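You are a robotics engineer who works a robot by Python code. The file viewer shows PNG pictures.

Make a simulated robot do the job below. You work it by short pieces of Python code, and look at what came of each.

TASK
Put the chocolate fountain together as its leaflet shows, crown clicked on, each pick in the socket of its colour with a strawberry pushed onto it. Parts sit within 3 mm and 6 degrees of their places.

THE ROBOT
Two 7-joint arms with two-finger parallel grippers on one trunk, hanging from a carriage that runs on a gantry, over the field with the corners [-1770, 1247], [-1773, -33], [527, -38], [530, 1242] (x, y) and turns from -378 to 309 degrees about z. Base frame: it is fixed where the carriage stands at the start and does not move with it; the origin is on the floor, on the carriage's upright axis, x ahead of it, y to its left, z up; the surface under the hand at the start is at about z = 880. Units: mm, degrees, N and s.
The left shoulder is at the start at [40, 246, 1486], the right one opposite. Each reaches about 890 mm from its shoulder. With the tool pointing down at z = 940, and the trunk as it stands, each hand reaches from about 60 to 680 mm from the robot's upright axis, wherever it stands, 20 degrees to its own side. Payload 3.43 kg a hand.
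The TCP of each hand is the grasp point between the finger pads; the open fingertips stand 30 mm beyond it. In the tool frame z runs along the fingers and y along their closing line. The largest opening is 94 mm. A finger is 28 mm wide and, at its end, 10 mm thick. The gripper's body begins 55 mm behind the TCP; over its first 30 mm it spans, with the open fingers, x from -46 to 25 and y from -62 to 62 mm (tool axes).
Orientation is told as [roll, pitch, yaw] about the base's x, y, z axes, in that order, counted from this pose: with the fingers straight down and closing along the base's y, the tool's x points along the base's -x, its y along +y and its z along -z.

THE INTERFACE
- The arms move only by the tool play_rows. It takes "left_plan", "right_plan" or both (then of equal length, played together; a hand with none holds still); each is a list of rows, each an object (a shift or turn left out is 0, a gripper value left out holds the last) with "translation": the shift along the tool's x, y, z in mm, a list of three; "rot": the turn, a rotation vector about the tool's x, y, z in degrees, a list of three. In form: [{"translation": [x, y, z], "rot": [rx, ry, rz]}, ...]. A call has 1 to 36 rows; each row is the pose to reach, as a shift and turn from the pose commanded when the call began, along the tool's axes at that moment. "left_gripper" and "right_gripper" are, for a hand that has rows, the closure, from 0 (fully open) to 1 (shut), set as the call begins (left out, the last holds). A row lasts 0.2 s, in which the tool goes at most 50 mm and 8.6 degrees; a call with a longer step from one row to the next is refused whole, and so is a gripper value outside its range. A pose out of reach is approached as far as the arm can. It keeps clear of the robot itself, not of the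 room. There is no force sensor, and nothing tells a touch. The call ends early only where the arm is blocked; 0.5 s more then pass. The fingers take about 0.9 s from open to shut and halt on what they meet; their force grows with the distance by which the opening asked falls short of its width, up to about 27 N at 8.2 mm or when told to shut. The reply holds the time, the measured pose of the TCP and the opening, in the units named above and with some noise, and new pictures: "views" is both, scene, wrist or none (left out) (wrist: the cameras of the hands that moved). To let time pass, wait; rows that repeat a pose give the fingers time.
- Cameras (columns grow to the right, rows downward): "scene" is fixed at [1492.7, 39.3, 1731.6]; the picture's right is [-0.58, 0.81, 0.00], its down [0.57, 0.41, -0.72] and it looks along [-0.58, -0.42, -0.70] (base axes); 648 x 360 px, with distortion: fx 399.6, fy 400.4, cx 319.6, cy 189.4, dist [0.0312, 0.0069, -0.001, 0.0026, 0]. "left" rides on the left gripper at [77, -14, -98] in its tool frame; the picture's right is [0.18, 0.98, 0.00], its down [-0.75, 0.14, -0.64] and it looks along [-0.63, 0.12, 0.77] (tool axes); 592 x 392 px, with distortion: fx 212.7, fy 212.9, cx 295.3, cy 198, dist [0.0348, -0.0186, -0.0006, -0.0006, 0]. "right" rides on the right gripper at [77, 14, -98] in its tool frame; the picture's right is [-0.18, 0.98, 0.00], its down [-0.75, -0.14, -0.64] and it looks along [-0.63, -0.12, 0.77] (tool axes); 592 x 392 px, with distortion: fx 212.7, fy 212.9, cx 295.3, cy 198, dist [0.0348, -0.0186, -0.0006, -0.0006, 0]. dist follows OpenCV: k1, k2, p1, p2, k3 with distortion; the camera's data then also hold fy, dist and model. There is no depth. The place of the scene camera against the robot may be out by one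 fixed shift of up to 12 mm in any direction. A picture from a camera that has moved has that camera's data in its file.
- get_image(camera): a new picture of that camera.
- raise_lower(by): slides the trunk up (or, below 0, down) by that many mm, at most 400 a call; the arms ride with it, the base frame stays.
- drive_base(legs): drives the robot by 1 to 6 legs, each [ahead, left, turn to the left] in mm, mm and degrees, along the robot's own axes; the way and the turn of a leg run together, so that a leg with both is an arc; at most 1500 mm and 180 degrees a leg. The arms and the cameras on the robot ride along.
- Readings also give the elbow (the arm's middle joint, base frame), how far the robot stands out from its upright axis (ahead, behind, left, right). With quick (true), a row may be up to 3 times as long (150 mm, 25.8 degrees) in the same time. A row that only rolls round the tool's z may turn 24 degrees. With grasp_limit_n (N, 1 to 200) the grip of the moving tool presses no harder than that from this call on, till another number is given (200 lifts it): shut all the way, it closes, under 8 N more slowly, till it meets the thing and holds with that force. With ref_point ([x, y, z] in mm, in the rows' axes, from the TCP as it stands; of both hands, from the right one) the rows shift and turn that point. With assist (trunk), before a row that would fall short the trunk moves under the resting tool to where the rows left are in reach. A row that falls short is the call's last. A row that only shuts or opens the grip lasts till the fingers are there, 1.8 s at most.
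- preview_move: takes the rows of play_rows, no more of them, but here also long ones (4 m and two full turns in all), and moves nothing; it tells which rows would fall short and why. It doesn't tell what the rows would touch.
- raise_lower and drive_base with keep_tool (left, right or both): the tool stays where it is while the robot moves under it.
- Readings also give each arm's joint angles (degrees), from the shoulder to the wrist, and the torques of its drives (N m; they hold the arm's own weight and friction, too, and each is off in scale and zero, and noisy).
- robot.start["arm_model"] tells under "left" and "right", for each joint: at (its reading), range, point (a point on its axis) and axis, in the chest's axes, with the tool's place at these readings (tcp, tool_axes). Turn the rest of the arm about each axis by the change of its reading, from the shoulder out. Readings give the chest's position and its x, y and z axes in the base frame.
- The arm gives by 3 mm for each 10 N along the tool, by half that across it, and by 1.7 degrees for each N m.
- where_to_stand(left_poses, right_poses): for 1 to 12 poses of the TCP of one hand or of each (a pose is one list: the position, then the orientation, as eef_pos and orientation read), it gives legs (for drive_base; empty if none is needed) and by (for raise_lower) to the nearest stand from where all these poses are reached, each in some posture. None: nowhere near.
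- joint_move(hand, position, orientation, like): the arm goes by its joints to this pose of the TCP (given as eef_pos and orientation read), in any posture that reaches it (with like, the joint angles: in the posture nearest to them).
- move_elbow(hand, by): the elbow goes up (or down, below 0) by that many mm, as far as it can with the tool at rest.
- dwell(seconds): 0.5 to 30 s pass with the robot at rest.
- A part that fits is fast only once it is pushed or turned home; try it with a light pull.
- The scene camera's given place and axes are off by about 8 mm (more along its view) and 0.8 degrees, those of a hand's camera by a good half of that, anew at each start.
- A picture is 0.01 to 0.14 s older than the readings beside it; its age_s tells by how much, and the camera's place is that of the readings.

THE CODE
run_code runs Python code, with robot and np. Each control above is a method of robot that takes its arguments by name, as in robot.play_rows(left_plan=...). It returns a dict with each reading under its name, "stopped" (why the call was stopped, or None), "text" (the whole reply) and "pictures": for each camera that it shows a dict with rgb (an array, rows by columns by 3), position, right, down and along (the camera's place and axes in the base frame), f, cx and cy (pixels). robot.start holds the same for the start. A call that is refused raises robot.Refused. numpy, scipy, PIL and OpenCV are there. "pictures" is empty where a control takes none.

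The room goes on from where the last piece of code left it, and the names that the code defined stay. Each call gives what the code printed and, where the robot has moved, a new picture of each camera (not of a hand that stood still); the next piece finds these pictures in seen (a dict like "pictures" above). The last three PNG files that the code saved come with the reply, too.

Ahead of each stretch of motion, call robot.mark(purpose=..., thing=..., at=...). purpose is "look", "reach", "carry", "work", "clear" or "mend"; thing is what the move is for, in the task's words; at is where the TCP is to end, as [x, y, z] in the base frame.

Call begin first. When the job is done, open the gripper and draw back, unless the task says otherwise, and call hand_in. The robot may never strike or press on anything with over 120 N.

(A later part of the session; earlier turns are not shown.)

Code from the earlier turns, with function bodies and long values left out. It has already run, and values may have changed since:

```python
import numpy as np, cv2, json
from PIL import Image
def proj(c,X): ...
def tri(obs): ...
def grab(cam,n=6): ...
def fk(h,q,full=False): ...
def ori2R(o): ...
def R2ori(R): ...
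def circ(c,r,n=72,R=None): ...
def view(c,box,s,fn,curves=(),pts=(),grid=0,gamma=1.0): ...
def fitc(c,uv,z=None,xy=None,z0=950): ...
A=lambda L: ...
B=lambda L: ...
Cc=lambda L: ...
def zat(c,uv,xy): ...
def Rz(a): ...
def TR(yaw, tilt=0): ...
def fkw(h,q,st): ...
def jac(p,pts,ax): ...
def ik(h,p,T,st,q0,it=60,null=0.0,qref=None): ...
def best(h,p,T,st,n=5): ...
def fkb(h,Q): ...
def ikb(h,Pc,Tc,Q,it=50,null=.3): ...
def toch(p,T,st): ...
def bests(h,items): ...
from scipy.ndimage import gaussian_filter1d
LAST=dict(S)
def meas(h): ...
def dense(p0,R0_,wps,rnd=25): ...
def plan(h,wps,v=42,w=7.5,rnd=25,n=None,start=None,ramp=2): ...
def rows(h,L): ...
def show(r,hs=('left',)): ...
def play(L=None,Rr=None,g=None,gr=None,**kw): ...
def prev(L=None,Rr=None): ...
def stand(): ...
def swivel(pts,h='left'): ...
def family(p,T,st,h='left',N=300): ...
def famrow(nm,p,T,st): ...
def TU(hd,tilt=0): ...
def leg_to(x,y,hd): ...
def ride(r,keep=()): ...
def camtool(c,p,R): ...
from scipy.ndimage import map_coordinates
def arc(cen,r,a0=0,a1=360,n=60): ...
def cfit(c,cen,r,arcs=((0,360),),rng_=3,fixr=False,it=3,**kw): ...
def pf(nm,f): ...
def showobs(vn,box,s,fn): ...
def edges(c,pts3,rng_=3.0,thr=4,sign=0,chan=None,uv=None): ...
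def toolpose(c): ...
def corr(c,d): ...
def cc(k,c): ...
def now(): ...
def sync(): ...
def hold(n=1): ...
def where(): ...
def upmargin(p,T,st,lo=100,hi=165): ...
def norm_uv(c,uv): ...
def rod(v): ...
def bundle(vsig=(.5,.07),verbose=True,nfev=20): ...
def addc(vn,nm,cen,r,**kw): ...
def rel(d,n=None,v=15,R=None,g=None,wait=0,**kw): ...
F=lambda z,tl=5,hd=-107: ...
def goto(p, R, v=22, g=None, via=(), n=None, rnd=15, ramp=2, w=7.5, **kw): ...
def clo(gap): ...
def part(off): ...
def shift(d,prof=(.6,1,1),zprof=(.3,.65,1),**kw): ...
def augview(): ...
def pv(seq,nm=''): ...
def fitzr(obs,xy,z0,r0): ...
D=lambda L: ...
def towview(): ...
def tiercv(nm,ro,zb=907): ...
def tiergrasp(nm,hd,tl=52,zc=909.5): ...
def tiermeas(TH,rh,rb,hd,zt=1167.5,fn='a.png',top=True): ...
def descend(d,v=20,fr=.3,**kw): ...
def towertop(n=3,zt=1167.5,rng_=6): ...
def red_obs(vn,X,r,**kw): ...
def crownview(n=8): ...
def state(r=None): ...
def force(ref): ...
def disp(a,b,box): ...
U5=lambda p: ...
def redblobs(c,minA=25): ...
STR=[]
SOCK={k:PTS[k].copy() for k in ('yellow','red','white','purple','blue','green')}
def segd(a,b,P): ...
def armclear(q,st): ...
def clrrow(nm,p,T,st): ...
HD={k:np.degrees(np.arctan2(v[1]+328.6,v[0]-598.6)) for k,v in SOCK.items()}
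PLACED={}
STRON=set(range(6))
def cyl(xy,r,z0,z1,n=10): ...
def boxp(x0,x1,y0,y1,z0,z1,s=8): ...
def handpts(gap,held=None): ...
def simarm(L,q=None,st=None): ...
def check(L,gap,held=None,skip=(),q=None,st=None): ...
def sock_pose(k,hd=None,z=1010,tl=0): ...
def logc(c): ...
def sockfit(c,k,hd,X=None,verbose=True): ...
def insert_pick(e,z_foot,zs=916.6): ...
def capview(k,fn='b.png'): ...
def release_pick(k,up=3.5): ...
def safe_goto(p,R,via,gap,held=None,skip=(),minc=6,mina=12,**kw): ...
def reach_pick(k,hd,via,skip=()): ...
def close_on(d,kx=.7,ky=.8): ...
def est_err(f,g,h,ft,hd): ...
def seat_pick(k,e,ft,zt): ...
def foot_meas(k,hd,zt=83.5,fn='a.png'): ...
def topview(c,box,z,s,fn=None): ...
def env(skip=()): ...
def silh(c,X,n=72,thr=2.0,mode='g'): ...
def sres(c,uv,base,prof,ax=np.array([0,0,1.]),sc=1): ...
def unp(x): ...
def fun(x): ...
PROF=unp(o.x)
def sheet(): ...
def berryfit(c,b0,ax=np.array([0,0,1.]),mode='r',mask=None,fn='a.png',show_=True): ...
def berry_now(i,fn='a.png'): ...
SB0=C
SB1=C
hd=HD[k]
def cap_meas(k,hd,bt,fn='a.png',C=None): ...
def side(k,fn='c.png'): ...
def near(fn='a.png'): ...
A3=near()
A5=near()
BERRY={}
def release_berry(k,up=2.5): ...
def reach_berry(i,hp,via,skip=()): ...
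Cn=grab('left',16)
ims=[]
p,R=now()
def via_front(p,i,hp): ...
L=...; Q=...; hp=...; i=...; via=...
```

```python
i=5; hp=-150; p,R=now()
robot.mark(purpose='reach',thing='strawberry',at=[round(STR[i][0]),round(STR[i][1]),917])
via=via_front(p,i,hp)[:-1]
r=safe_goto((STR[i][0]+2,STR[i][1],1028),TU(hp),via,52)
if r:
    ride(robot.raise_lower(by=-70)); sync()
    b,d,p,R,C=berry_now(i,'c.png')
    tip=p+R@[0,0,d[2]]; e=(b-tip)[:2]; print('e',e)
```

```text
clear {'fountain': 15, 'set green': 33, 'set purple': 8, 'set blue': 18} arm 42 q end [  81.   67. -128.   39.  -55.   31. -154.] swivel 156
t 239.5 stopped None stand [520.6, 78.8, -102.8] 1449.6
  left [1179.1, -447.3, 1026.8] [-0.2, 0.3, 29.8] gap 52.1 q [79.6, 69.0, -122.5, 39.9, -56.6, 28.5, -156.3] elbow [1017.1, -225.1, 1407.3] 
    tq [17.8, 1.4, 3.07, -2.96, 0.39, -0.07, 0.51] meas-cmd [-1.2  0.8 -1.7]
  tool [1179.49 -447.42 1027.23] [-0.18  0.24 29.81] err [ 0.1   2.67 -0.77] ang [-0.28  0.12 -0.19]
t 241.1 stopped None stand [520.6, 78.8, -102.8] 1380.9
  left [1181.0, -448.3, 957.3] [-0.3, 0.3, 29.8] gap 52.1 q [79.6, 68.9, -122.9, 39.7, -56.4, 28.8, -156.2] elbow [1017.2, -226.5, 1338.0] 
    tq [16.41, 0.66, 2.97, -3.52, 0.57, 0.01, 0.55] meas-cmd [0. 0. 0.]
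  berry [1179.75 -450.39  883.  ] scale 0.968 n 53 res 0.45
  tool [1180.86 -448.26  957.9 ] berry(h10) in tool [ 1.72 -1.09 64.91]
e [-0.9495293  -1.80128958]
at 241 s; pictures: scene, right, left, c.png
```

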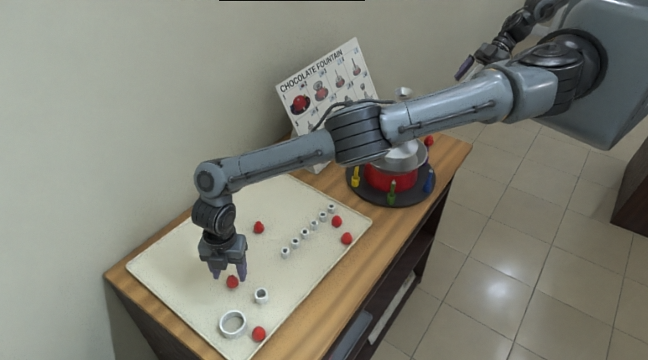

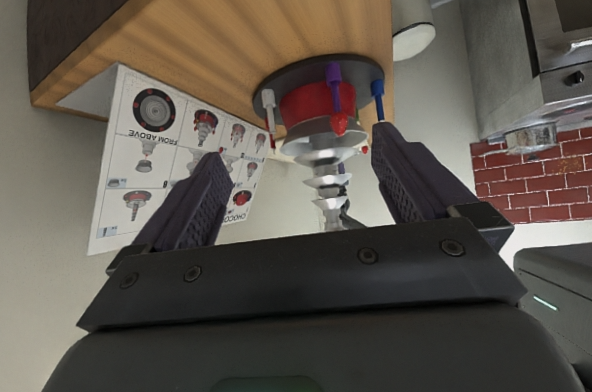

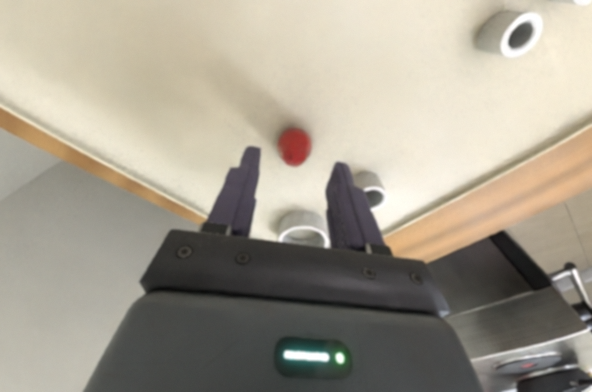

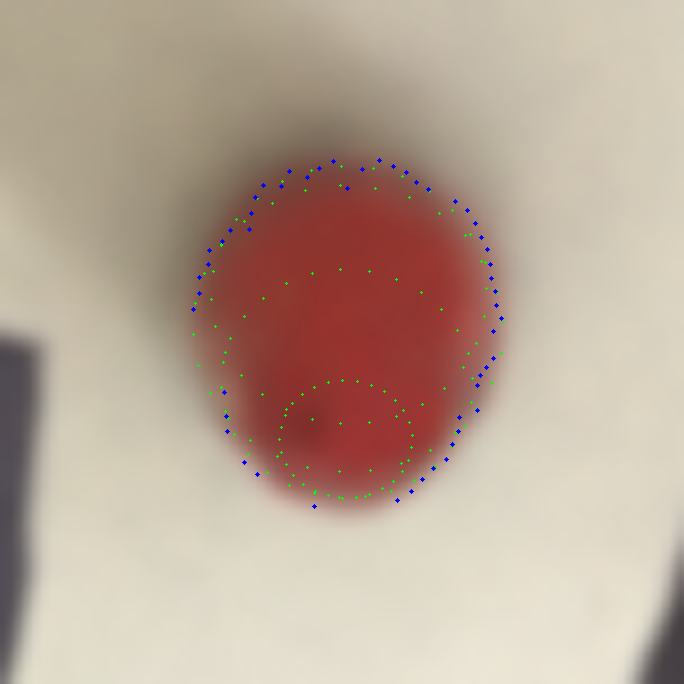

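```python
r=descend([e[0]*.9,e[1]*.9,916.5-p[2]],v=16)
def berry_two(i,C=None,fn='a.png'):
    C=grab('left',12) if C is None else C; c=cc('left',C); p,R=toolpose(C); out=[]
    for m,f_ in (('r','b.png'),('g',fn)):
        b,sc=berryfit(c,np.r_[STR[i][:2],883],mode=m,fn=f_); d=R.T@(b+[0,0,10]-p); print('   mode',m,'in tool',d.round(2)); out.append(d)
    print('  tool',p.round(2)); return np.mean(out,0),p,R,C
print('first strawberry, for comparison'); _=berry_two(3,SB0)
print('this one'); d,p,R,C=berry_two(5)
```

```text
t 242.4 stopped None stand [520.6, 78.8, -102.8] 1381.1
  left [1178.4, -448.7, 915.6] [-0.1, 0.3, 29.8] gap 51.6 q [69.9, 63.4, -122.6, 32.3, -48.9, 34.6, -151.9] elbow [998.9, -238.5, 1302.4] 
    tq [17.2, 3.72, 1.84, -4.81, 0.3, -0.11, 0.37] meas-cmd [-1.6  1.2 -0.9]
first strawberry, for comparison
  berry [1115.31 -374.56  883.  ] scale 0.965 n 60 res 0.42
   mode r in tool [-1.33 -0.11 26.07]
  berry [1114.09 -374.53  883.  ] scale 1.005 n 54 res 0.16
   mode g in tool [-0.19  0.34 26.08]
  tool [1114.21 -375.07  919.08]
this one
  berry [1179.44 -450.22  883.  ] scale 0.984 n 60 res 0.28
   mode r in tool [-0.8  -1.39 22.66]
  berry [1178.43 -450.99  883.  ] scale 1.008 n 57 res 0.16
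   mode g in tool [ 0.46 -1.55 22.67]
  tool [1178.14 -449.37  915.66]
at 242 s; pictures: scene, left, b.png, a.png
```

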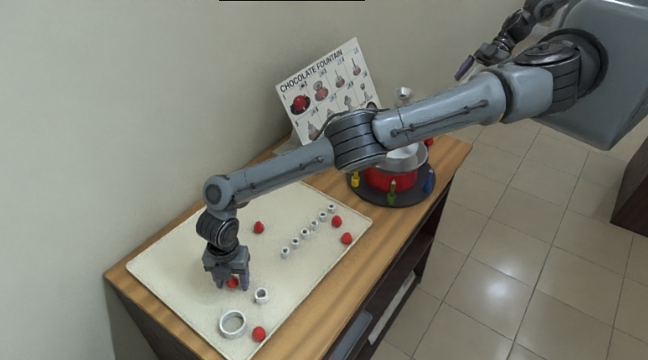

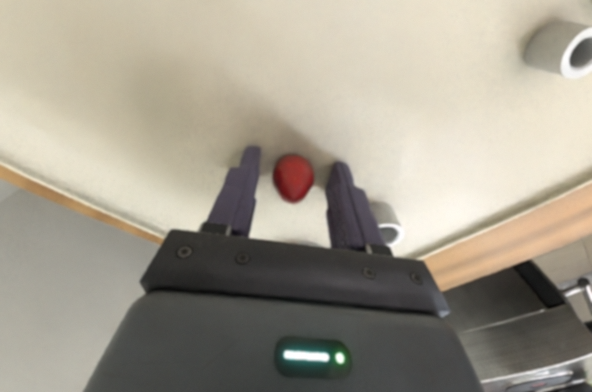

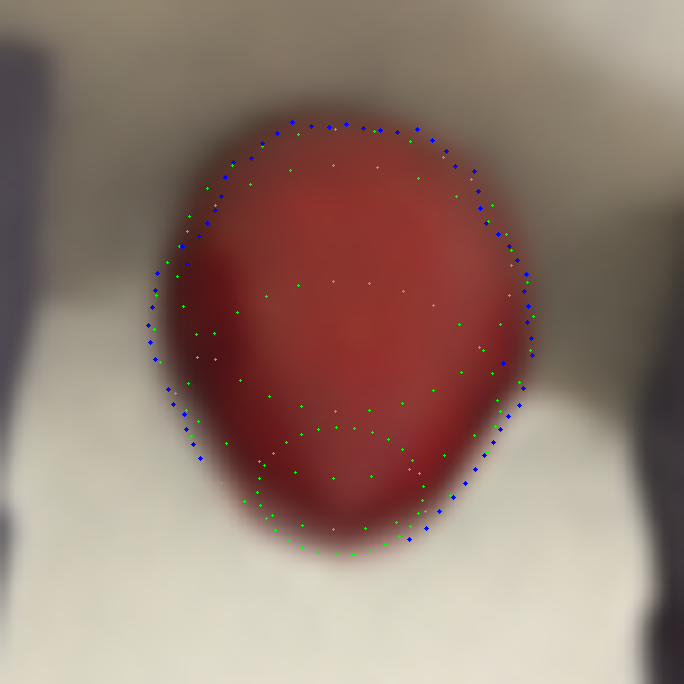

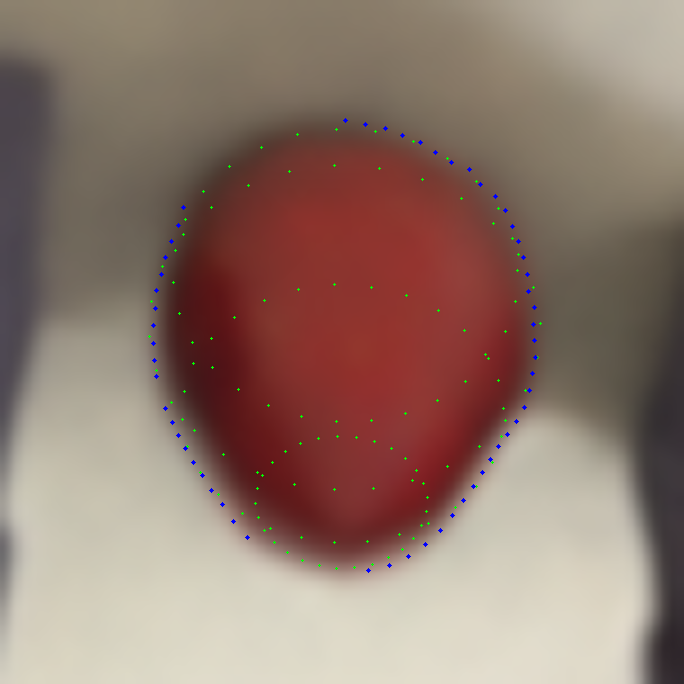

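```python
def berry_now(i,fn='a.png'):
    C=grab('left',12); c=cc('left',C); p,R=toolpose(C)
    b,sc=berryfit(c,np.r_[STR[i][:2],883],fn=fn,mode='g'); d=R.T@(b+[0,0,10]-p); print('  tool',p.round(2),'berry(h10) in tool',d.round(2)); return b,d,p,R,C
def edge_rows(C):
    # front and tip edge rows of the held strawberry in the hand camera
    im=C['rgb'].astype(float); ys=np.arange(145,212,.1); out=[]
    V=np.stack([np.mean([map_coordinates(im[...,j],[ys,np.full(len(ys),x)],order=3) for x in (295,296.5,298)],0) for j in range(3)],1)
    G=gaussian_filter1d(((V[:,1]+V[:,2])/2)**2/255,4,order=1)
    a=ys[ys<165][G[ys<165].argmin()]; b=ys[ys>190][G[ys>190].argmax()]; return round(a,1),round(b,1)
def close_berry(d,C0,p,R):
    dd=R@np.array([0.6*d[0] if abs(d[0])>1.2 else 0,.9*(d[1]-.4),0]); dd[2]=916.3-p[2] if abs(916.3-p[2])>1.5 else 0
    r=rel(dd,n=1,g=1.0,wait=4,grasp_limit_n=18)
    C=grab('left',12); p1,R1=toolpose(C); print('  tool',p1.round(2),'edges before',edge_rows(C0),'after',edge_rows(C))
    view(cc('left',C),(255,130,340,220),7,'b.png'); return C,p1
print('first: before',edge_rows(SB0),'after',edge_rows(SB1))
G5,p1=close_berry(np.array([0.46,-1.55]),C,p,R)
STRON.discard(5)
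if 27<LAST['left_finger_gap']<31:
    robot.mark(purpose='carry',thing='strawberry',at=[601,-205,1000])
    ride(robot.raise_lower(by=70)); sync(); print(edge_rows(grab('left',8)))
```

```text
first: before (np.float64(152.5), np.float64(200.3)) after (np.float64(152.3), np.float64(201.2))
t 243.8 stopped None stand [520.6, 78.8, -102.8] 1381.1
  left [1180.5, -451.1, 914.5] [-0.1, 0.3, 29.8] gap 29.0 q [69.4, 62.3, -123.4, 30.4, -48.5, 36.1, -151.8] elbow [993.0, -244.1, 1302.8] 
    tq [17.91, 3.8, 1.99, -4.11, 0.46, -0.08, 0.36] meas-cmd [-0.4  0.3 -2. ]
  tool [1180.44 -450.01  915.54] edges before (np.float64(153.7), np.float64(202.8)) after (np.float64(153.3), np.float64(203.0))
t 245.2 stopped None stand [520.6, 78.8, -102.8] 1449.2
  left [1180.3, -450.3, 984.3] [0.0, 0.2, 29.8] gap 28.9 q [69.7, 62.6, -123.4, 31.0, -48.7, 35.7, -151.8] elbow [996.0, -243.0, 1370.9] 
    tq [19.17, 3.08, 2.31, -3.6, 0.31, -0.12, 0.4] meas-cmd [0. 0. 0.]
(np.float64(155.3), np.float64(210.3))
at 245 s; pictures: scene, right, left, b.png
```

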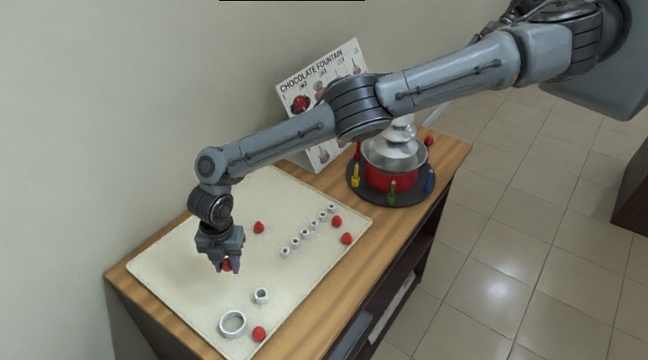

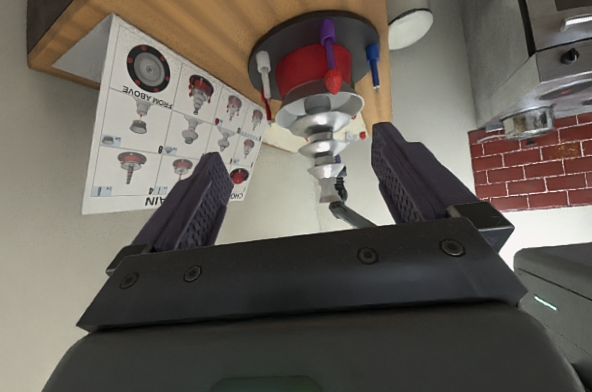

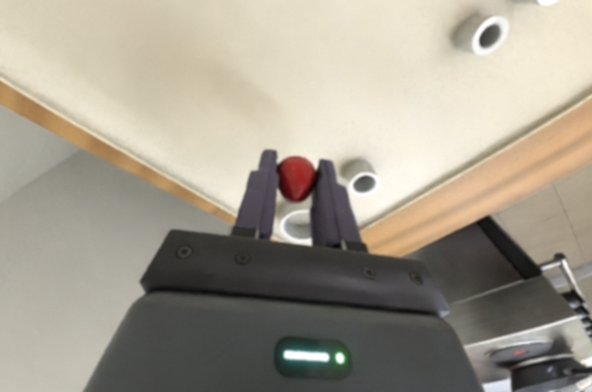

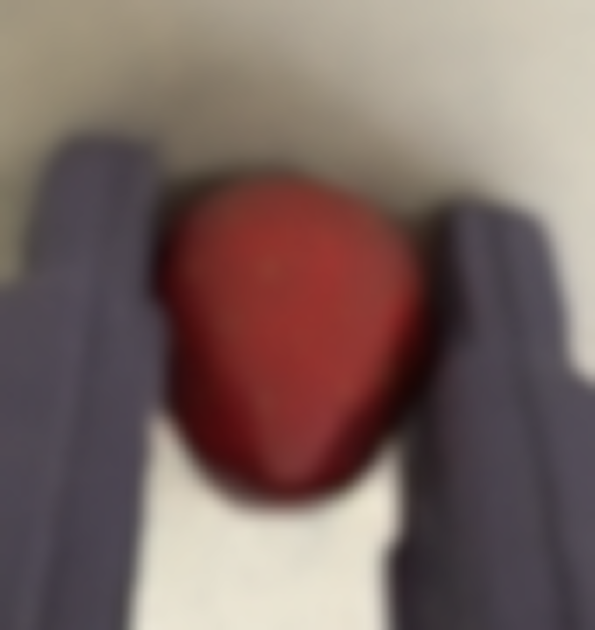

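```python
Ch=grab('left',12); c=cc('left',Ch); p,R=toolpose(Ch)
BT=np.array([0.4,0.4,32.6]); b=p+R@BT
view(c,(262,135,332,215),8,'c.png',[circ(b+[0,0,h],r_,30) for h,r_ in list(zip(*PROF))[2::2]])
k='blue'; hd=HD[k]
via=[((p[0]-50,p[1]+25,1015),TU(-152)),((850,-265,1030),TU(-188)),((720,-192,1028),TU(-222)),((645,-182,1027),TU(-254))]
r=safe_goto((SOCK[k][0],SOCK[k][1],1022.5),TU(hd),via,29,held=(15,34),skip=('set '+k,))
if r: cap,so,b,c=cap_meas(k,hd,BT)
```

```text
clear {'fountain': 13, 'set green': 50} arm 44 q end [  79.   32. -115.  130.  -71.  -27. -159.] swivel 107
t 250.4 stopped None stand [520.6, 78.8, -102.8] 1449.9
  left [599.8, -204.0, 1020.8] [0.1, -0.2, -86.8] gap 28.9 q [78.5, 32.1, -115.6, 130.1, -71.2, -27.7, -157.9] elbow [837.8, -340.0, 1374.8] 
    tq [20.1, -1.5, 4.92, 5.93, 0.48, -0.08, 0.47] meas-cmd [-1.4  1.4 -1.7]
  tool [ 599.46 -204.78 1020.28] [  0.17   0.05 -86.78] err [-1.74  0.62 -2.22] ang [ 0.06 -0.16  0.22]
sock out [ 600.9  -205.77  916.6 ] r 12.00 n 24 res 0.19
cap [ 600.29 -205.69  967.  ] r 6.20 n 41 res 0.17
  berry foot [ 599.93 -204.33  987.68] cap-berry [  0.37  -1.36 -20.68] in tool [-1.38  0.29 -0.  ]
at 250 s; pictures: scene, left, c.png, a.png
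```

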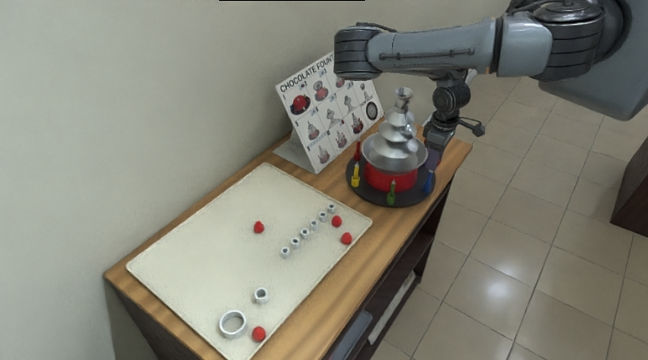

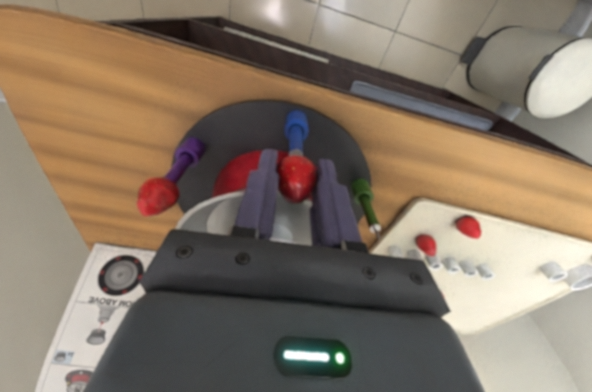

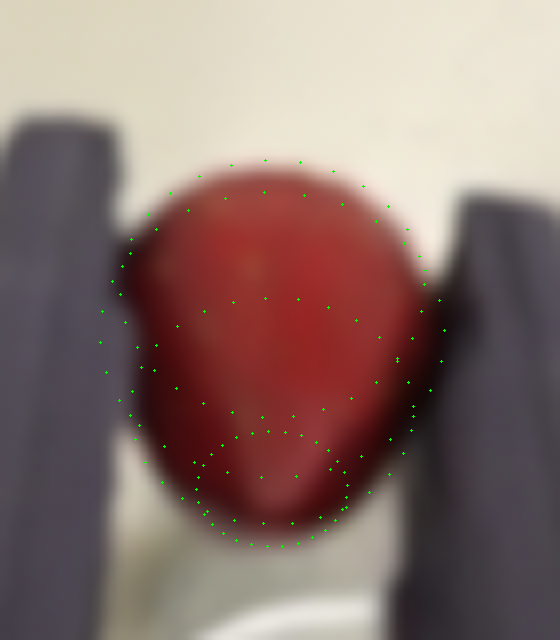

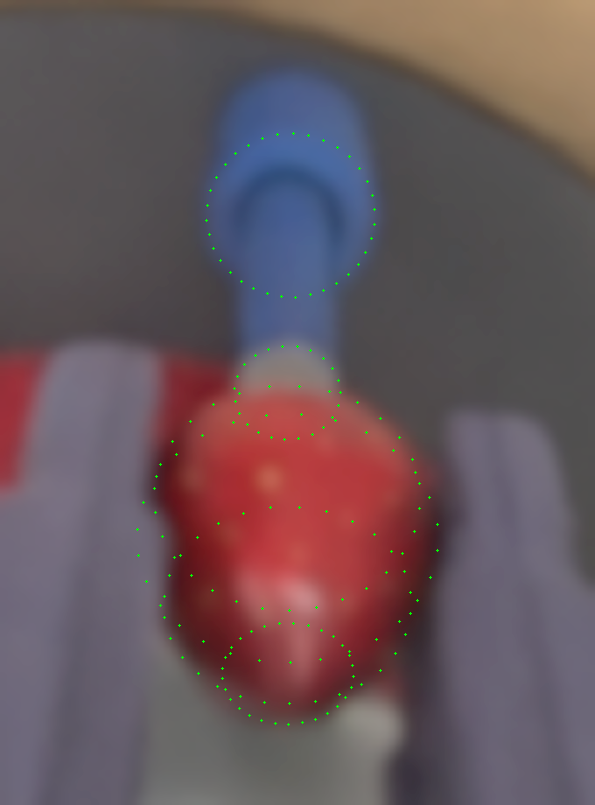

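```python
CB=c
def push_berry(k,cap,b,press=3.8):
    robot.mark(purpose='work',thing='strawberry',at=np.r_[SOCK[k][:2],1000].round().tolist())
    e=(cap-b)[:2]; ref=state(); A0=grab('left',8); dz1=975-b[2]
    r=shift(np.r_[e*.95,dz1],prof=(.85,1,1,1),zprof=(.2,.45,.75,1)); fz=force(ref)
    A1=near(); print('berry in hand',disp(A0,A1,(286,160,308,195)))
    if fz>4: print('force at the spike tip'); return ref,None
    z=state()[3][2]-ref[3][2]+b[2]
    r=shift([0,0,966.3-z-press],prof=(1,1,1),zprof=(.45,.82,1)); fz=force(ref)
    A2=near(); print('berry in hand',disp(A0,A2,(286,160,308,195)),'berry foot z',round(state()[3][2]-ref[3][2]+b[2],1)); return ref,fz
ref,fz=push_berry(k,cap,b); side(k)
```

```text
t 251.9 stopped None stand [520.6, 78.8, -102.8] 1449.9
  left [602.3, -206.4, 1008.6] [0.2, -0.1, -87.3] gap 28.9 q [77.1, 32.6, -116.4, 128.4, -69.6, -28.9, -160.8] elbow [837.6, -335.6, 1369.3] 
    tq [20.38, -2.09, 4.25, 5.37, 0.56, -0.07, 0.43] meas-cmd [ 0.8  0.3 -1.2]
   push up on tool 2.1 N; fk z moved -12.39; read z 1008.6 cam z 1007.89
berry in hand (array([-0.09, -0.19]), 0.992)
t 253.0 stopped None stand [520.6, 78.8, -102.8] 1450.0
  left [599.9, -207.4, 998.1] [0.0, -0.1, -87.2] gap 28.9 q [75.9, 32.6, -116.9, 126.9, -68.2, -29.9, -162.8] elbow [839.3, -335.5, 1364.1] 
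    tq [16.99, -2.06, 2.92, 3.89, 0.01, -0.16, 0.44] meas-cmd [-1.6 -0.7  1.1]
   push up on tool 12.0 N; fk z moved -22.34; read z 998.1 cam z 998.79
berry in hand (array([0.19, 0.29]), 0.982) berry foot z 965.3
at 253 s; pictures: scene, left, a.png, c.png
```

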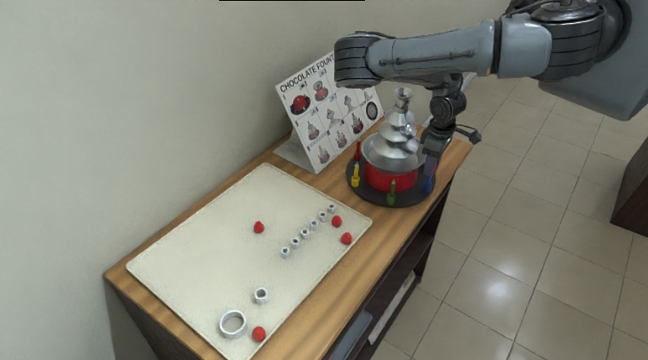

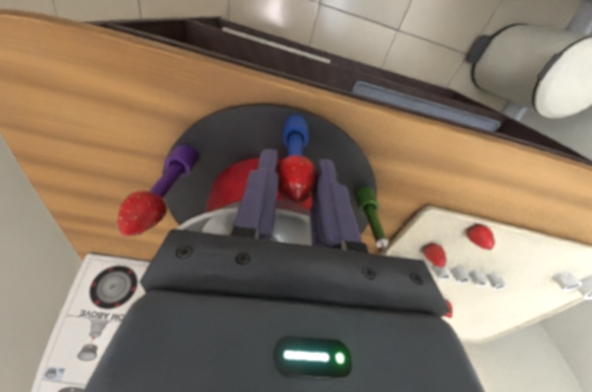

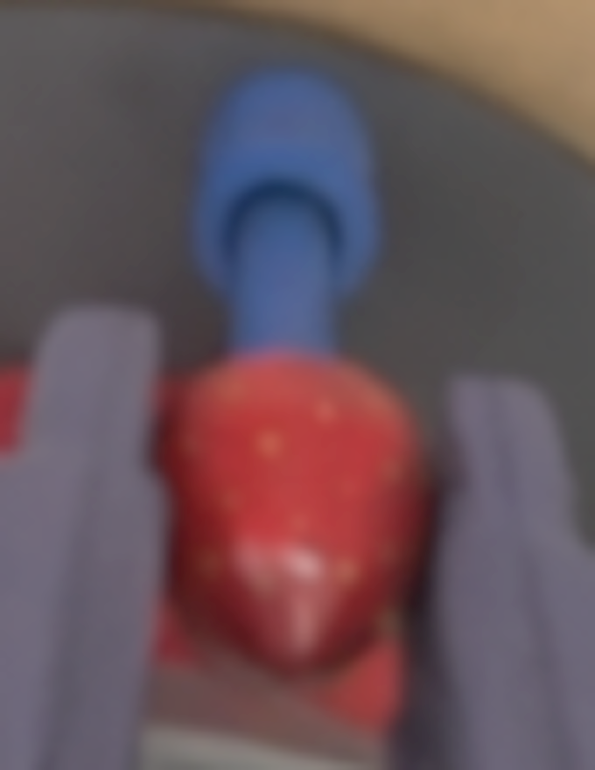

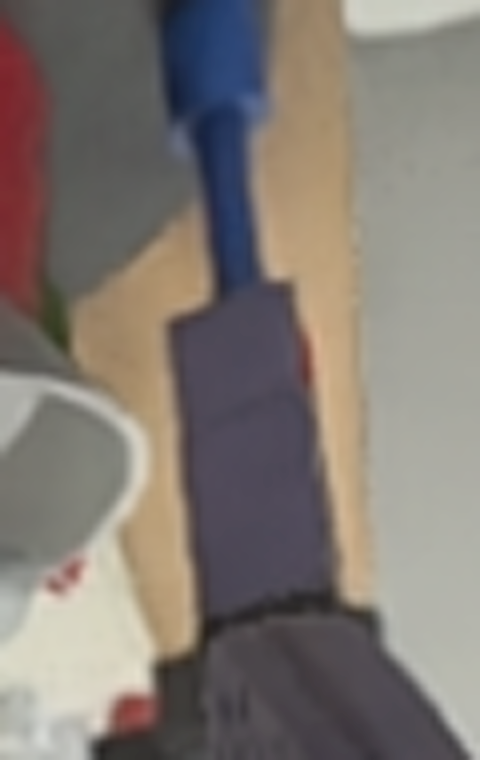

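```python
r=shift([0,0,17.5],prof=(1,1,1),zprof=(.35,.75,1)); fz=force(ref)
A4=near(); side(k)
```

```text
t 254.1 stopped None stand [520.6, 78.8, -102.8] 1449.9
  left [601.8, -206.1, 1013.7] [0.2, -0.2, -87.2] gap 28.9 q [77.5, 32.4, -116.0, 129.0, -70.4, -28.7, -159.8] elbow [839.8, -337.1, 1370.8] 
    tq [20.13, -2.48, 4.43, 4.77, 0.44, 0.08, 0.44] meas-cmd [ 0.3  0.6 -0.8]
   push up on tool 3.0 N; fk z moved -7.92; read z 1013.7 cam z 1013.70
at 254 s; pictures: scene, left, a.png, c.png
```

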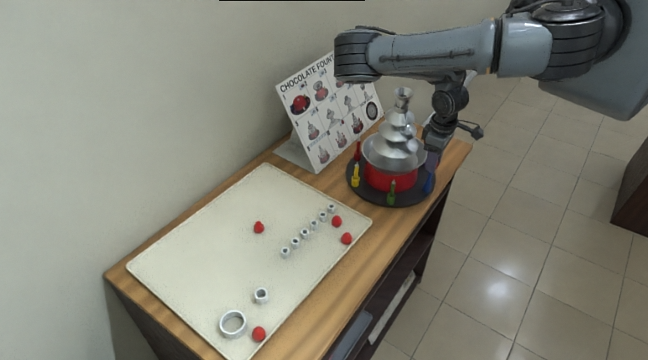

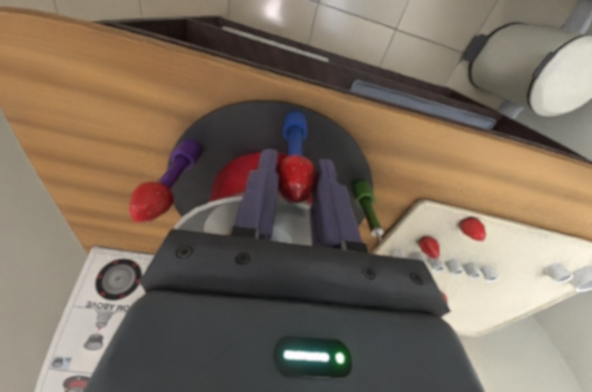

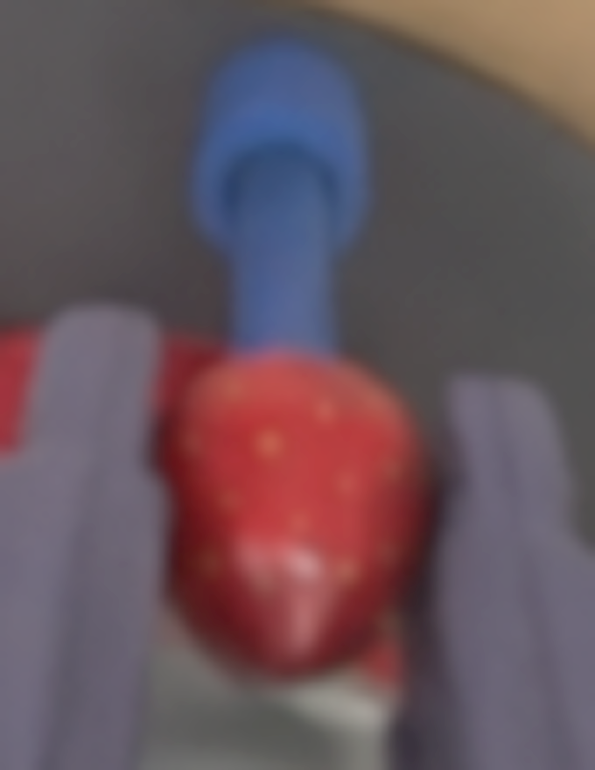

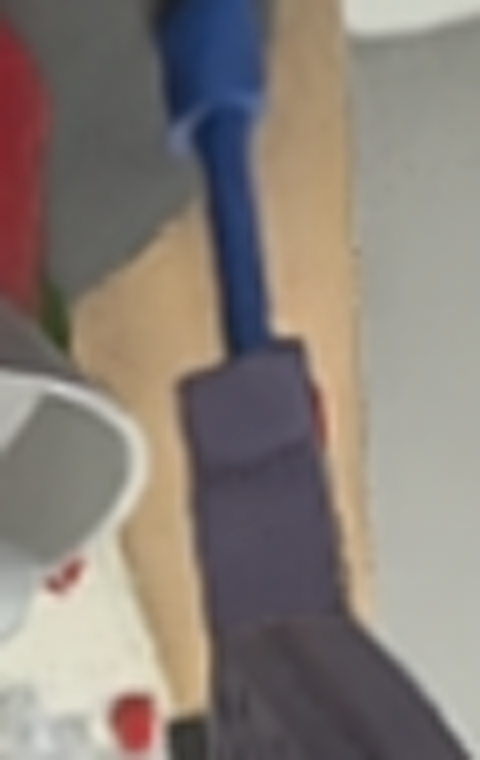

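```python
def pull_view(k,cap,so):
    C=grab('left',12); c=cc('left',C); hd=HD[k]
    g=cfit(c,SOCK[k],12,rng_=3,thr=.3,arcs=((hd+55,hd+115),(hd-115,hd-55)),fixr=True)
    a=view(c,(272,112,322,172),10,None,[circ(g[0]+cap-so,6.2,24)],gamma=.7)
    cr=cc('right',grab('right',12)); u=proj(cr,np.r_[SOCK[k][:2],955]).round()
    b=view(cr,(u[0]-25,u[1]-30,u[0]+25,u[1]+30),10,None,[circ(cap,6.2,16),circ(so,12,24)],gamma=.7)
    Image.fromarray(np.hstack([a,cv2.resize(b,(500,600))])).save('a.png')
pull_view(k,cap,so)
```

```text
at 254 s; pictures: a.png
```

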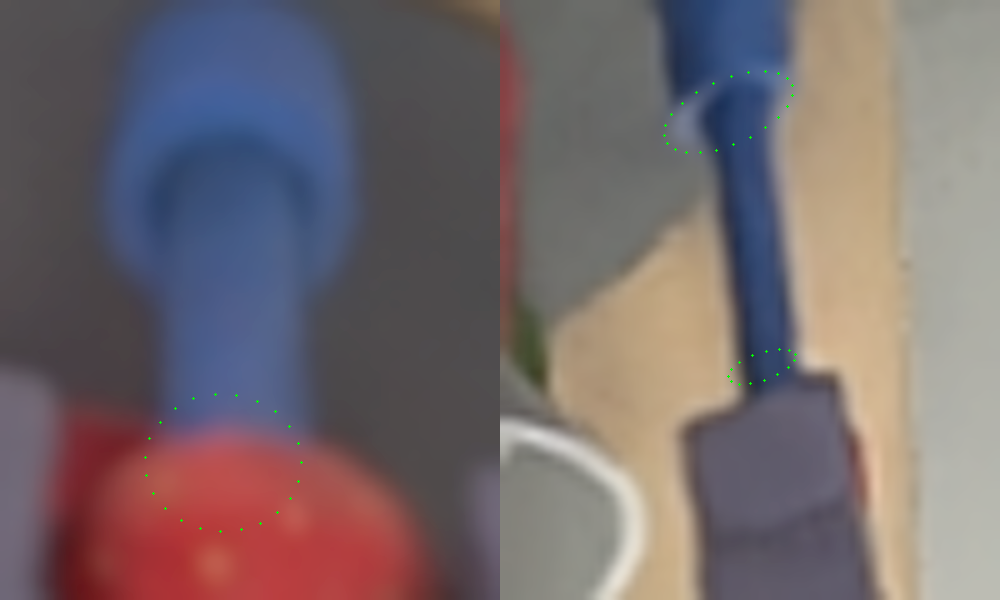

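```python
r=shift([0,0,-17],prof=(1,1,1),zprof=(.45,.82,1)); fz=force(ref)
release_berry('blue',up=2.5)
p,R=now(); i=2; hp=-150
via=[((p[0],p[1]+6,1022),TU(-267)),((p[0]+4,-172,1029),TU(-264)),((690,-175,1029),TU(-232)),((800,-250,1032),TU(-198)),((930,-400,1025),TU(-165)),((STR[i][0]-10,STR[i][1]+14,1000),TU(hp))]
out=reach_berry(i,hp,via)
```

```text
t 255.0 stopped None stand [520.6, 78.8, -102.8] 1450.2
  left [600.6, -207.2, 999.2] [0.2, 0.1, -87.3] gap 28.9 q [75.8, 32.2, -116.7, 126.6, -68.7, -29.7, -162.4] elbow [837.3, -334.6, 1362.3] 
    tq [18.32, -2.38, 4.29, 3.53, 0.57, -0.11, 0.45] meas-cmd [-0.9 -0.5  1.7]
   push up on tool 7.7 N; fk z moved -22.40; read z 999.2 cam z 999.45
t 255.7 stopped None stand [520.6, 78.8, -102.8] 1449.8
  left [600.7, -207.1, 997.3] [0.3, 0.1, -87.3] gap 51.9 q [75.7, 32.4, -116.8, 126.6, -68.6, -29.8, -162.6] elbow [841.2, -337.0, 1362.8] 
    tq [19.83, -1.52, 4.41, 5.05, 0.43, -0.03, 0.44] meas-cmd [-0.8 -0.4 -2.7]
  clear {'fountain': 13, 'set green': 38, 'set blue': 2, 'straw2': 23} arm 44 q end [  74.   56. -116.   49.  -53.   17. -136.] swivel 141
NOT PLAYED: clearance
at 256 s; pictures: scene, left, b.png
```

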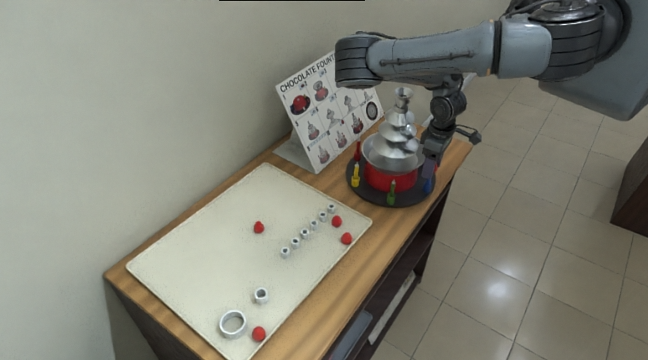

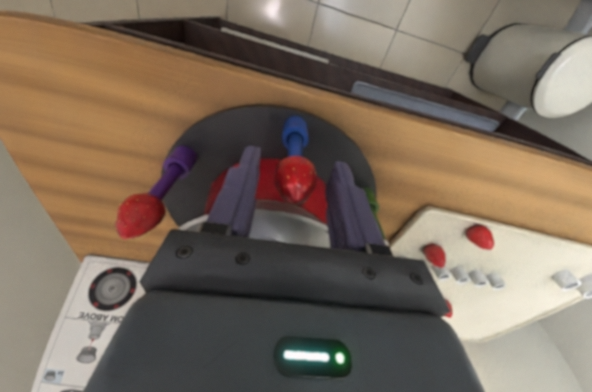

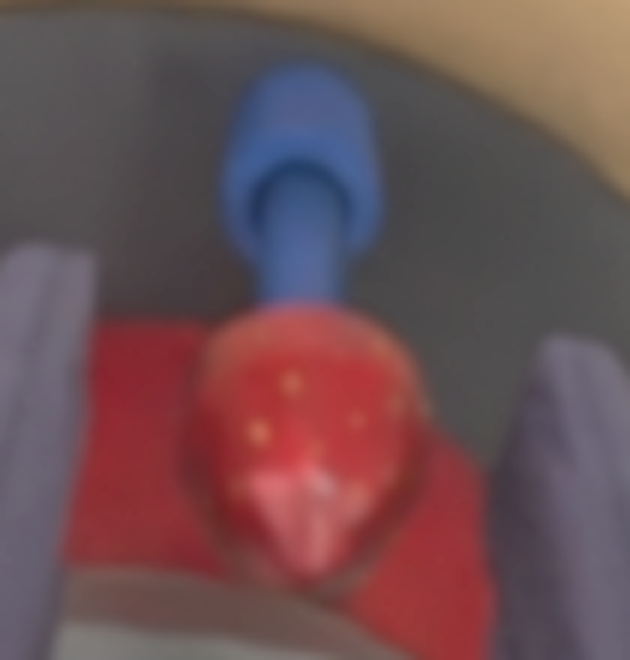

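```python
_env1=env
def env(skip=()):
    E=_env1(())
    for k_,s_ in PLACED.items():
        if s_>1: E['set '+k_]=np.vstack([cyl(SOCK[k_],6,917,965)]+[circ(np.r_[SOCK[k_][:2],967+h],r_+.5,24) for h,r_ in zip(*PROF)]+[np.r_[SOCK[k_][:2],1003][None]])
    return {k:v for k,v in E.items() if k not in skip}
for zz,yy in ((1040,-185),(1036,-172),(1032,-162)):
    via=[((p[0],p[1]+4,1022),TU(-267)),((p[0]+2,yy,zz),TU(-265)),((690,yy-3,zz),TU(-238)),((800,-250,1034),TU(-200)),((930,-400,1025),TU(-165)),((STR[i][0]-10,STR[i][1]+14,1000),TU(hp))]
    L=plan('left',via+[((STR[i][0],STR[i][1],958),TU(hp))],v=40,rnd=15,w=7.5); check(L,52); prev(L)
```

```text
clear {'fountain': 13, 'set green': 37, 'set blue': 7, 'straw2': 23} arm 42 q end [  74.   56. -116.   49.  -53.   17. -136.] swivel 141
21 rows: every row is in reach
  clear {'fountain': 13, 'set green': 40, 'set blue': 8, 'straw2': 23} arm 42 q end [  74.   56. -116.   49.  -53.   17. -136.] swivel 142
22 rows: every row is in reach
  clear {'fountain': 13, 'set green': 43, 'set blue': 11, 'straw2': 23} arm 42 q end [  74.   56. -116.   49.  -53.   17. -136.] swivel 142
22 rows: every row is in reach
at 256 s; pictures: scene
```

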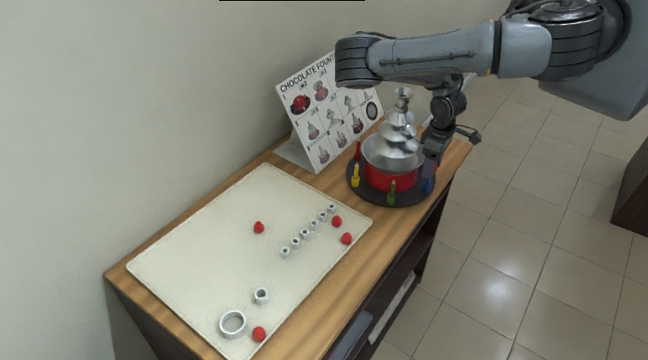

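```python
via=[((p[0],p[1]+8,1022),TU(-267)),((p[0]+2,-161,1036),TU(-265)),((690,-165,1036),TU(-238)),((800,-250,1034),TU(-200)),((930,-400,1025),TU(-165)),((STR[i][0]-10,STR[i][1]+14,1000),TU(hp))]
def reach_berry(i,hp,via,skip=(),**kw):
    robot.mark(purpose='reach',thing='strawberry',at=[round(STR[i][0]),round(STR[i][1]),917])
    r=safe_goto((STR[i][0],STR[i][1],958),TU(hp),via,52,skip=skip,**kw)
    if r is None: return None
    b,d,p,R,C=berry_now(i,'c.png')
    tip=p+R@[0,0.4,d[2]]; e=(b-tip)[:2]
    if np.linalg.norm(e)>7: print('large offset, not descending',e); return None
    r=descend([e[0]*.9,e[1]*.9,916.8-p[2]],v=16)
    return berry_now(i)
out=reach_berry(i,hp,via,rnd=15)
```

```text
clear {'fountain': 14, 'set green': 43, 'set blue': 10, 'straw2': 23} arm 44 q end [  74.   56. -116.   49.  -53.   17. -136.] swivel 142
t 260.6 stopped None stand [520.6, 78.8, -102.8] 1452.5
  left [1012.6, -513.6, 963.3] [0.2, 0.0, 30.0] gap 51.9 q [75.1, 57.2, -117.7, 50.9, -52.4, 17.4, -135.1] elbow [967.8, -270.9, 1383.3] 
    tq [22.8, 1.43, 4.06, -1.77, 0.55, -0.11, 0.42] meas-cmd [ 0.4 -0.1  2.1]
  tool [1013.64 -511.78  962.97] [ 0.3   0.01 30.14] err [2.18 2.29 4.97] ang [0.25 0.15 0.14]
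  berry [1013.67 -513.34  883.  ] scale 1.008 n 43 res 0.22
  tool [1013.64 -511.78  962.97] berry(h10) in tool [ 0.75 -1.73 69.96]
t 261.9 stopped None stand [520.6, 78.8, -102.8] 1452.5
  left [1012.7, -515.8, 915.9] [0.1, 0.0, 30.0] gap 51.9 q [67.0, 49.7, -118.5, 38.4, -46.6, 23.2, -134.8] elbow [934.8, -283.0, 1343.0] 
    tq [23.52, 3.09, 2.68, -1.9, 0.45, -0.11, 0.43] meas-cmd [ 0.1 -0.3  0.9]
  berry [1012.76 -514.33  883.  ] scale 0.997 n 43 res 0.17
  tool [1013.41 -516.16  914.89] berry(h10) in tool [-0.32  1.81 21.9 ]
at 262 s; pictures: scene, left, c.png, a.png
```

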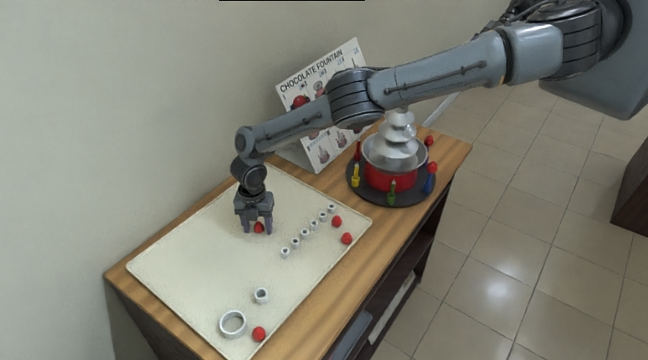

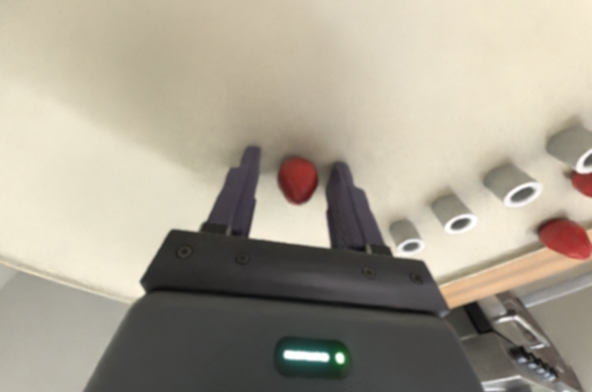

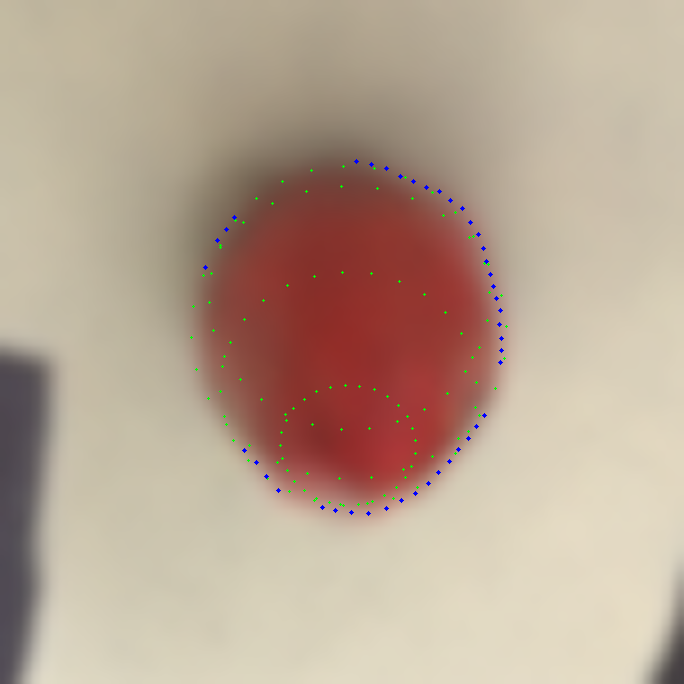

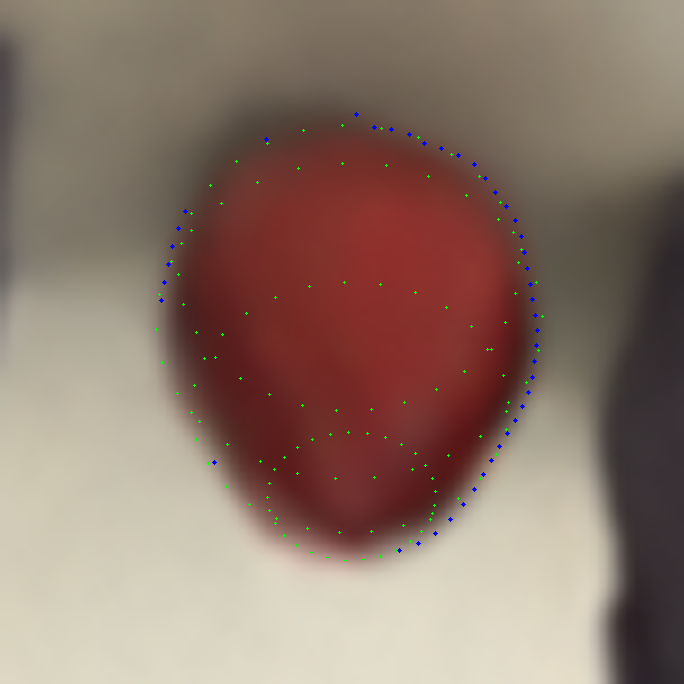

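```python
b,d,p,R,C=out
def in_hand(d,C0,C1,z0,z1):
    # place of the strawberry's foot in the tool frame, from its fit before closing and the shift of its outline
    a=np.array(edge_rows(C0)); b_=np.array(edge_rows(C1)); dv=np.median(b_-a); dz=z1-z0
    x=d[0]-(dv+0.84*dz)/1.33
    bt=np.array([x,0.4,d[2]+10+dz]); print('  edge shift',(b_-a).round(1),'BT',bt.round(2)); return bt
z0=state()[3][2]
G,p1=close_berry(d,C,p,R); BT=in_hand(d,C,G,z0,state()[3][2])
STRON.discard(2); k='white'; hd=HD[k]; p,R=now()
if 27<LAST['left_finger_gap']<31:
    robot.mark(purpose='carry',thing='strawberry',at=[491,-389,1000])
    via=[((p[0],p[1],965),TU(-150)),((p[0]-70,p[1]+8,1010),TU(-150)),((730,-485,1036),TU(-146)),((590,-486,1038),TU(-145)),((505,-438,1032),TU(-150))]
    r=safe_goto((SOCK[k][0],SOCK[k][1],990+BT[2]),TU(hd),via,29,held=(15,34),skip=('set '+k,))
    if r: cap,so,b,c=cap_meas(k,hd,BT)
```

```text
t 263.3 stopped None stand [520.6, 78.8, -102.8] 1452.5
  left [1012.2, -514.3, 914.6] [0.2, 0.0, 30.1] gap 28.6 q [67.1, 50.1, -118.3, 39.2, -46.7, 22.7, -134.6] elbow [939.2, -281.5, 1345.4] 
    tq [23.16, 2.89, 2.72, -2.79, 0.38, -0.01, 0.36] meas-cmd [ 0.2  0.1 -0.4]
  tool [1011.61 -514.63  915.34] edges before (np.float64(154.6), np.float64(205.0)) after (np.float64(154.7), np.float64(204.7))
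  edge shift [ 0.1 -0.3] BT [-0.25  0.4  31.91]
  clear {'fountain': 14, 'leaflet': 51, 'set red': 28} arm 45 q end [  79.   18. -104.   88.  -72.  -10.  -70.] swivel 108
t 267.3 stopped None stand [520.6, 78.8, -102.8] 1448.6
  left [490.3, -385.3, 1019.7] [0.0, 0.4, 28.6] gap 28.7 q [79.8, 19.2, -105.0, 89.6, -71.2, -9.5, -68.0] elbow [757.8, -351.2, 1379.7] 
    tq [27.57, -2.34, 6.67, 1.81, 0.53, 0.03, 0.37] meas-cmd [-0.9  3.  -1.9]
  tool [ 489.98 -386.08 1020.05] [ 0.08  0.35 28.7 ] err [-0.82  2.52 -1.86] ang [-0.1   0.34  0.08]
sock out [ 489.8  -389.76  916.6 ] r 12.00 n 22 res 0.23
cap [ 490.7  -389.27  967.  ] r 6.20 n 35 res 0.18
  berry foot [ 489.81 -385.67  988.14] cap-berry [  0.89  -3.61 -21.14] in tool [ 0.95 -3.59  0.  ]
at 267 s; pictures: scene, left, b.png, a.png
```

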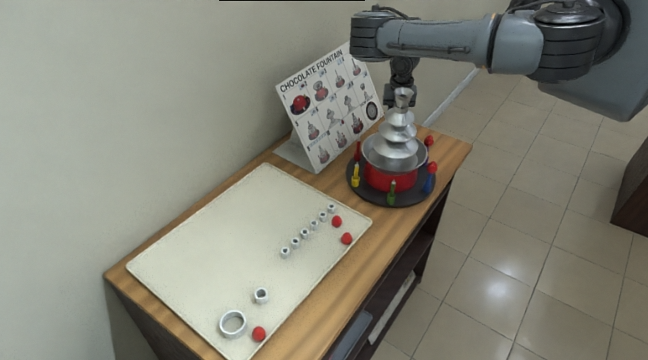

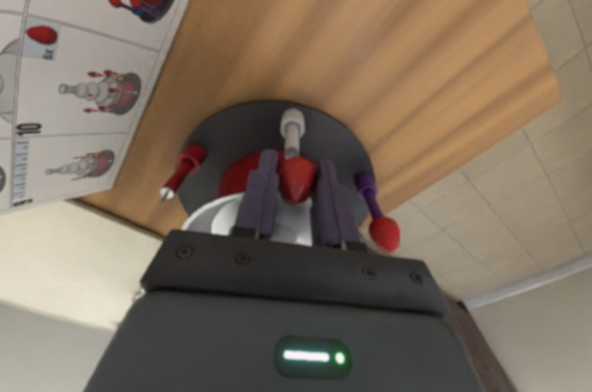

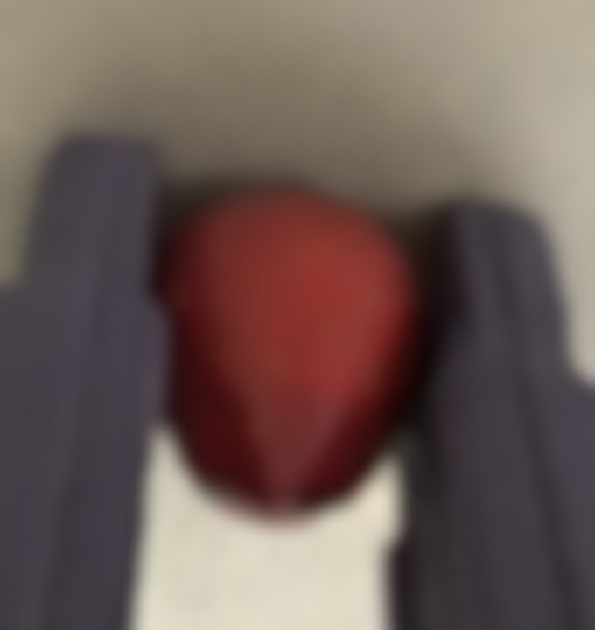

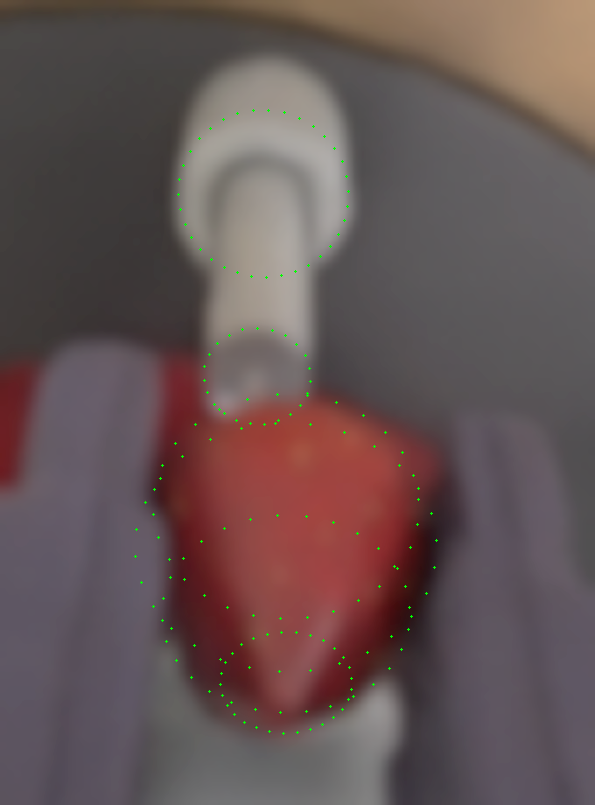

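```python
def align_push(k,cap,so,b,BT):
    hd=HD[k]; e=(cap-b)[:2]
    if np.linalg.norm(e)>2.0:
        r=shift(np.r_[e*.9,min(984.5-b[2],0)],prof=(.7,1,1),zprof=(.3,.7,1))
        cap2,so2,b,c=cap_meas(k,hd,BT,'c.png'); cap=(cap2+so2+cap-so)/2; e=(cap-b)[:2]; print('  left over',e.round(2))
        if np.linalg.norm(e)>1.6: return None,None
    return push_berry(k,cap,b)
ref,fz=align_push(k,cap,so,b,BT)
```

```text
t 268.3 stopped None stand [520.6, 78.8, -102.8] 1448.6
  left [492.7, -390.7, 1017.7] [0.1, 0.3, 28.6] gap 28.7 q [79.7, 19.4, -105.2, 88.8, -70.7, -9.4, -69.1] elbow [760.3, -354.0, 1380.0] 
    tq [27.64, -2.57, 6.34, 2.49, 0.39, -0.06, 0.44] meas-cmd [ 0.7  0.9 -0.3]
sock out [ 491.28 -389.16  916.6 ] r 12.00 n 23 res 0.11
cap [ 491.88 -389.12  967.  ] r 6.20 n 33 res 0.12
  berry foot [ 493.04 -390.5   986.35] cap-berry [ -1.15   1.38 -19.35] in tool [0.35 1.76 0.01]
  left over [-1.    1.61]
at 268 s; pictures: scene, left, c.png
```

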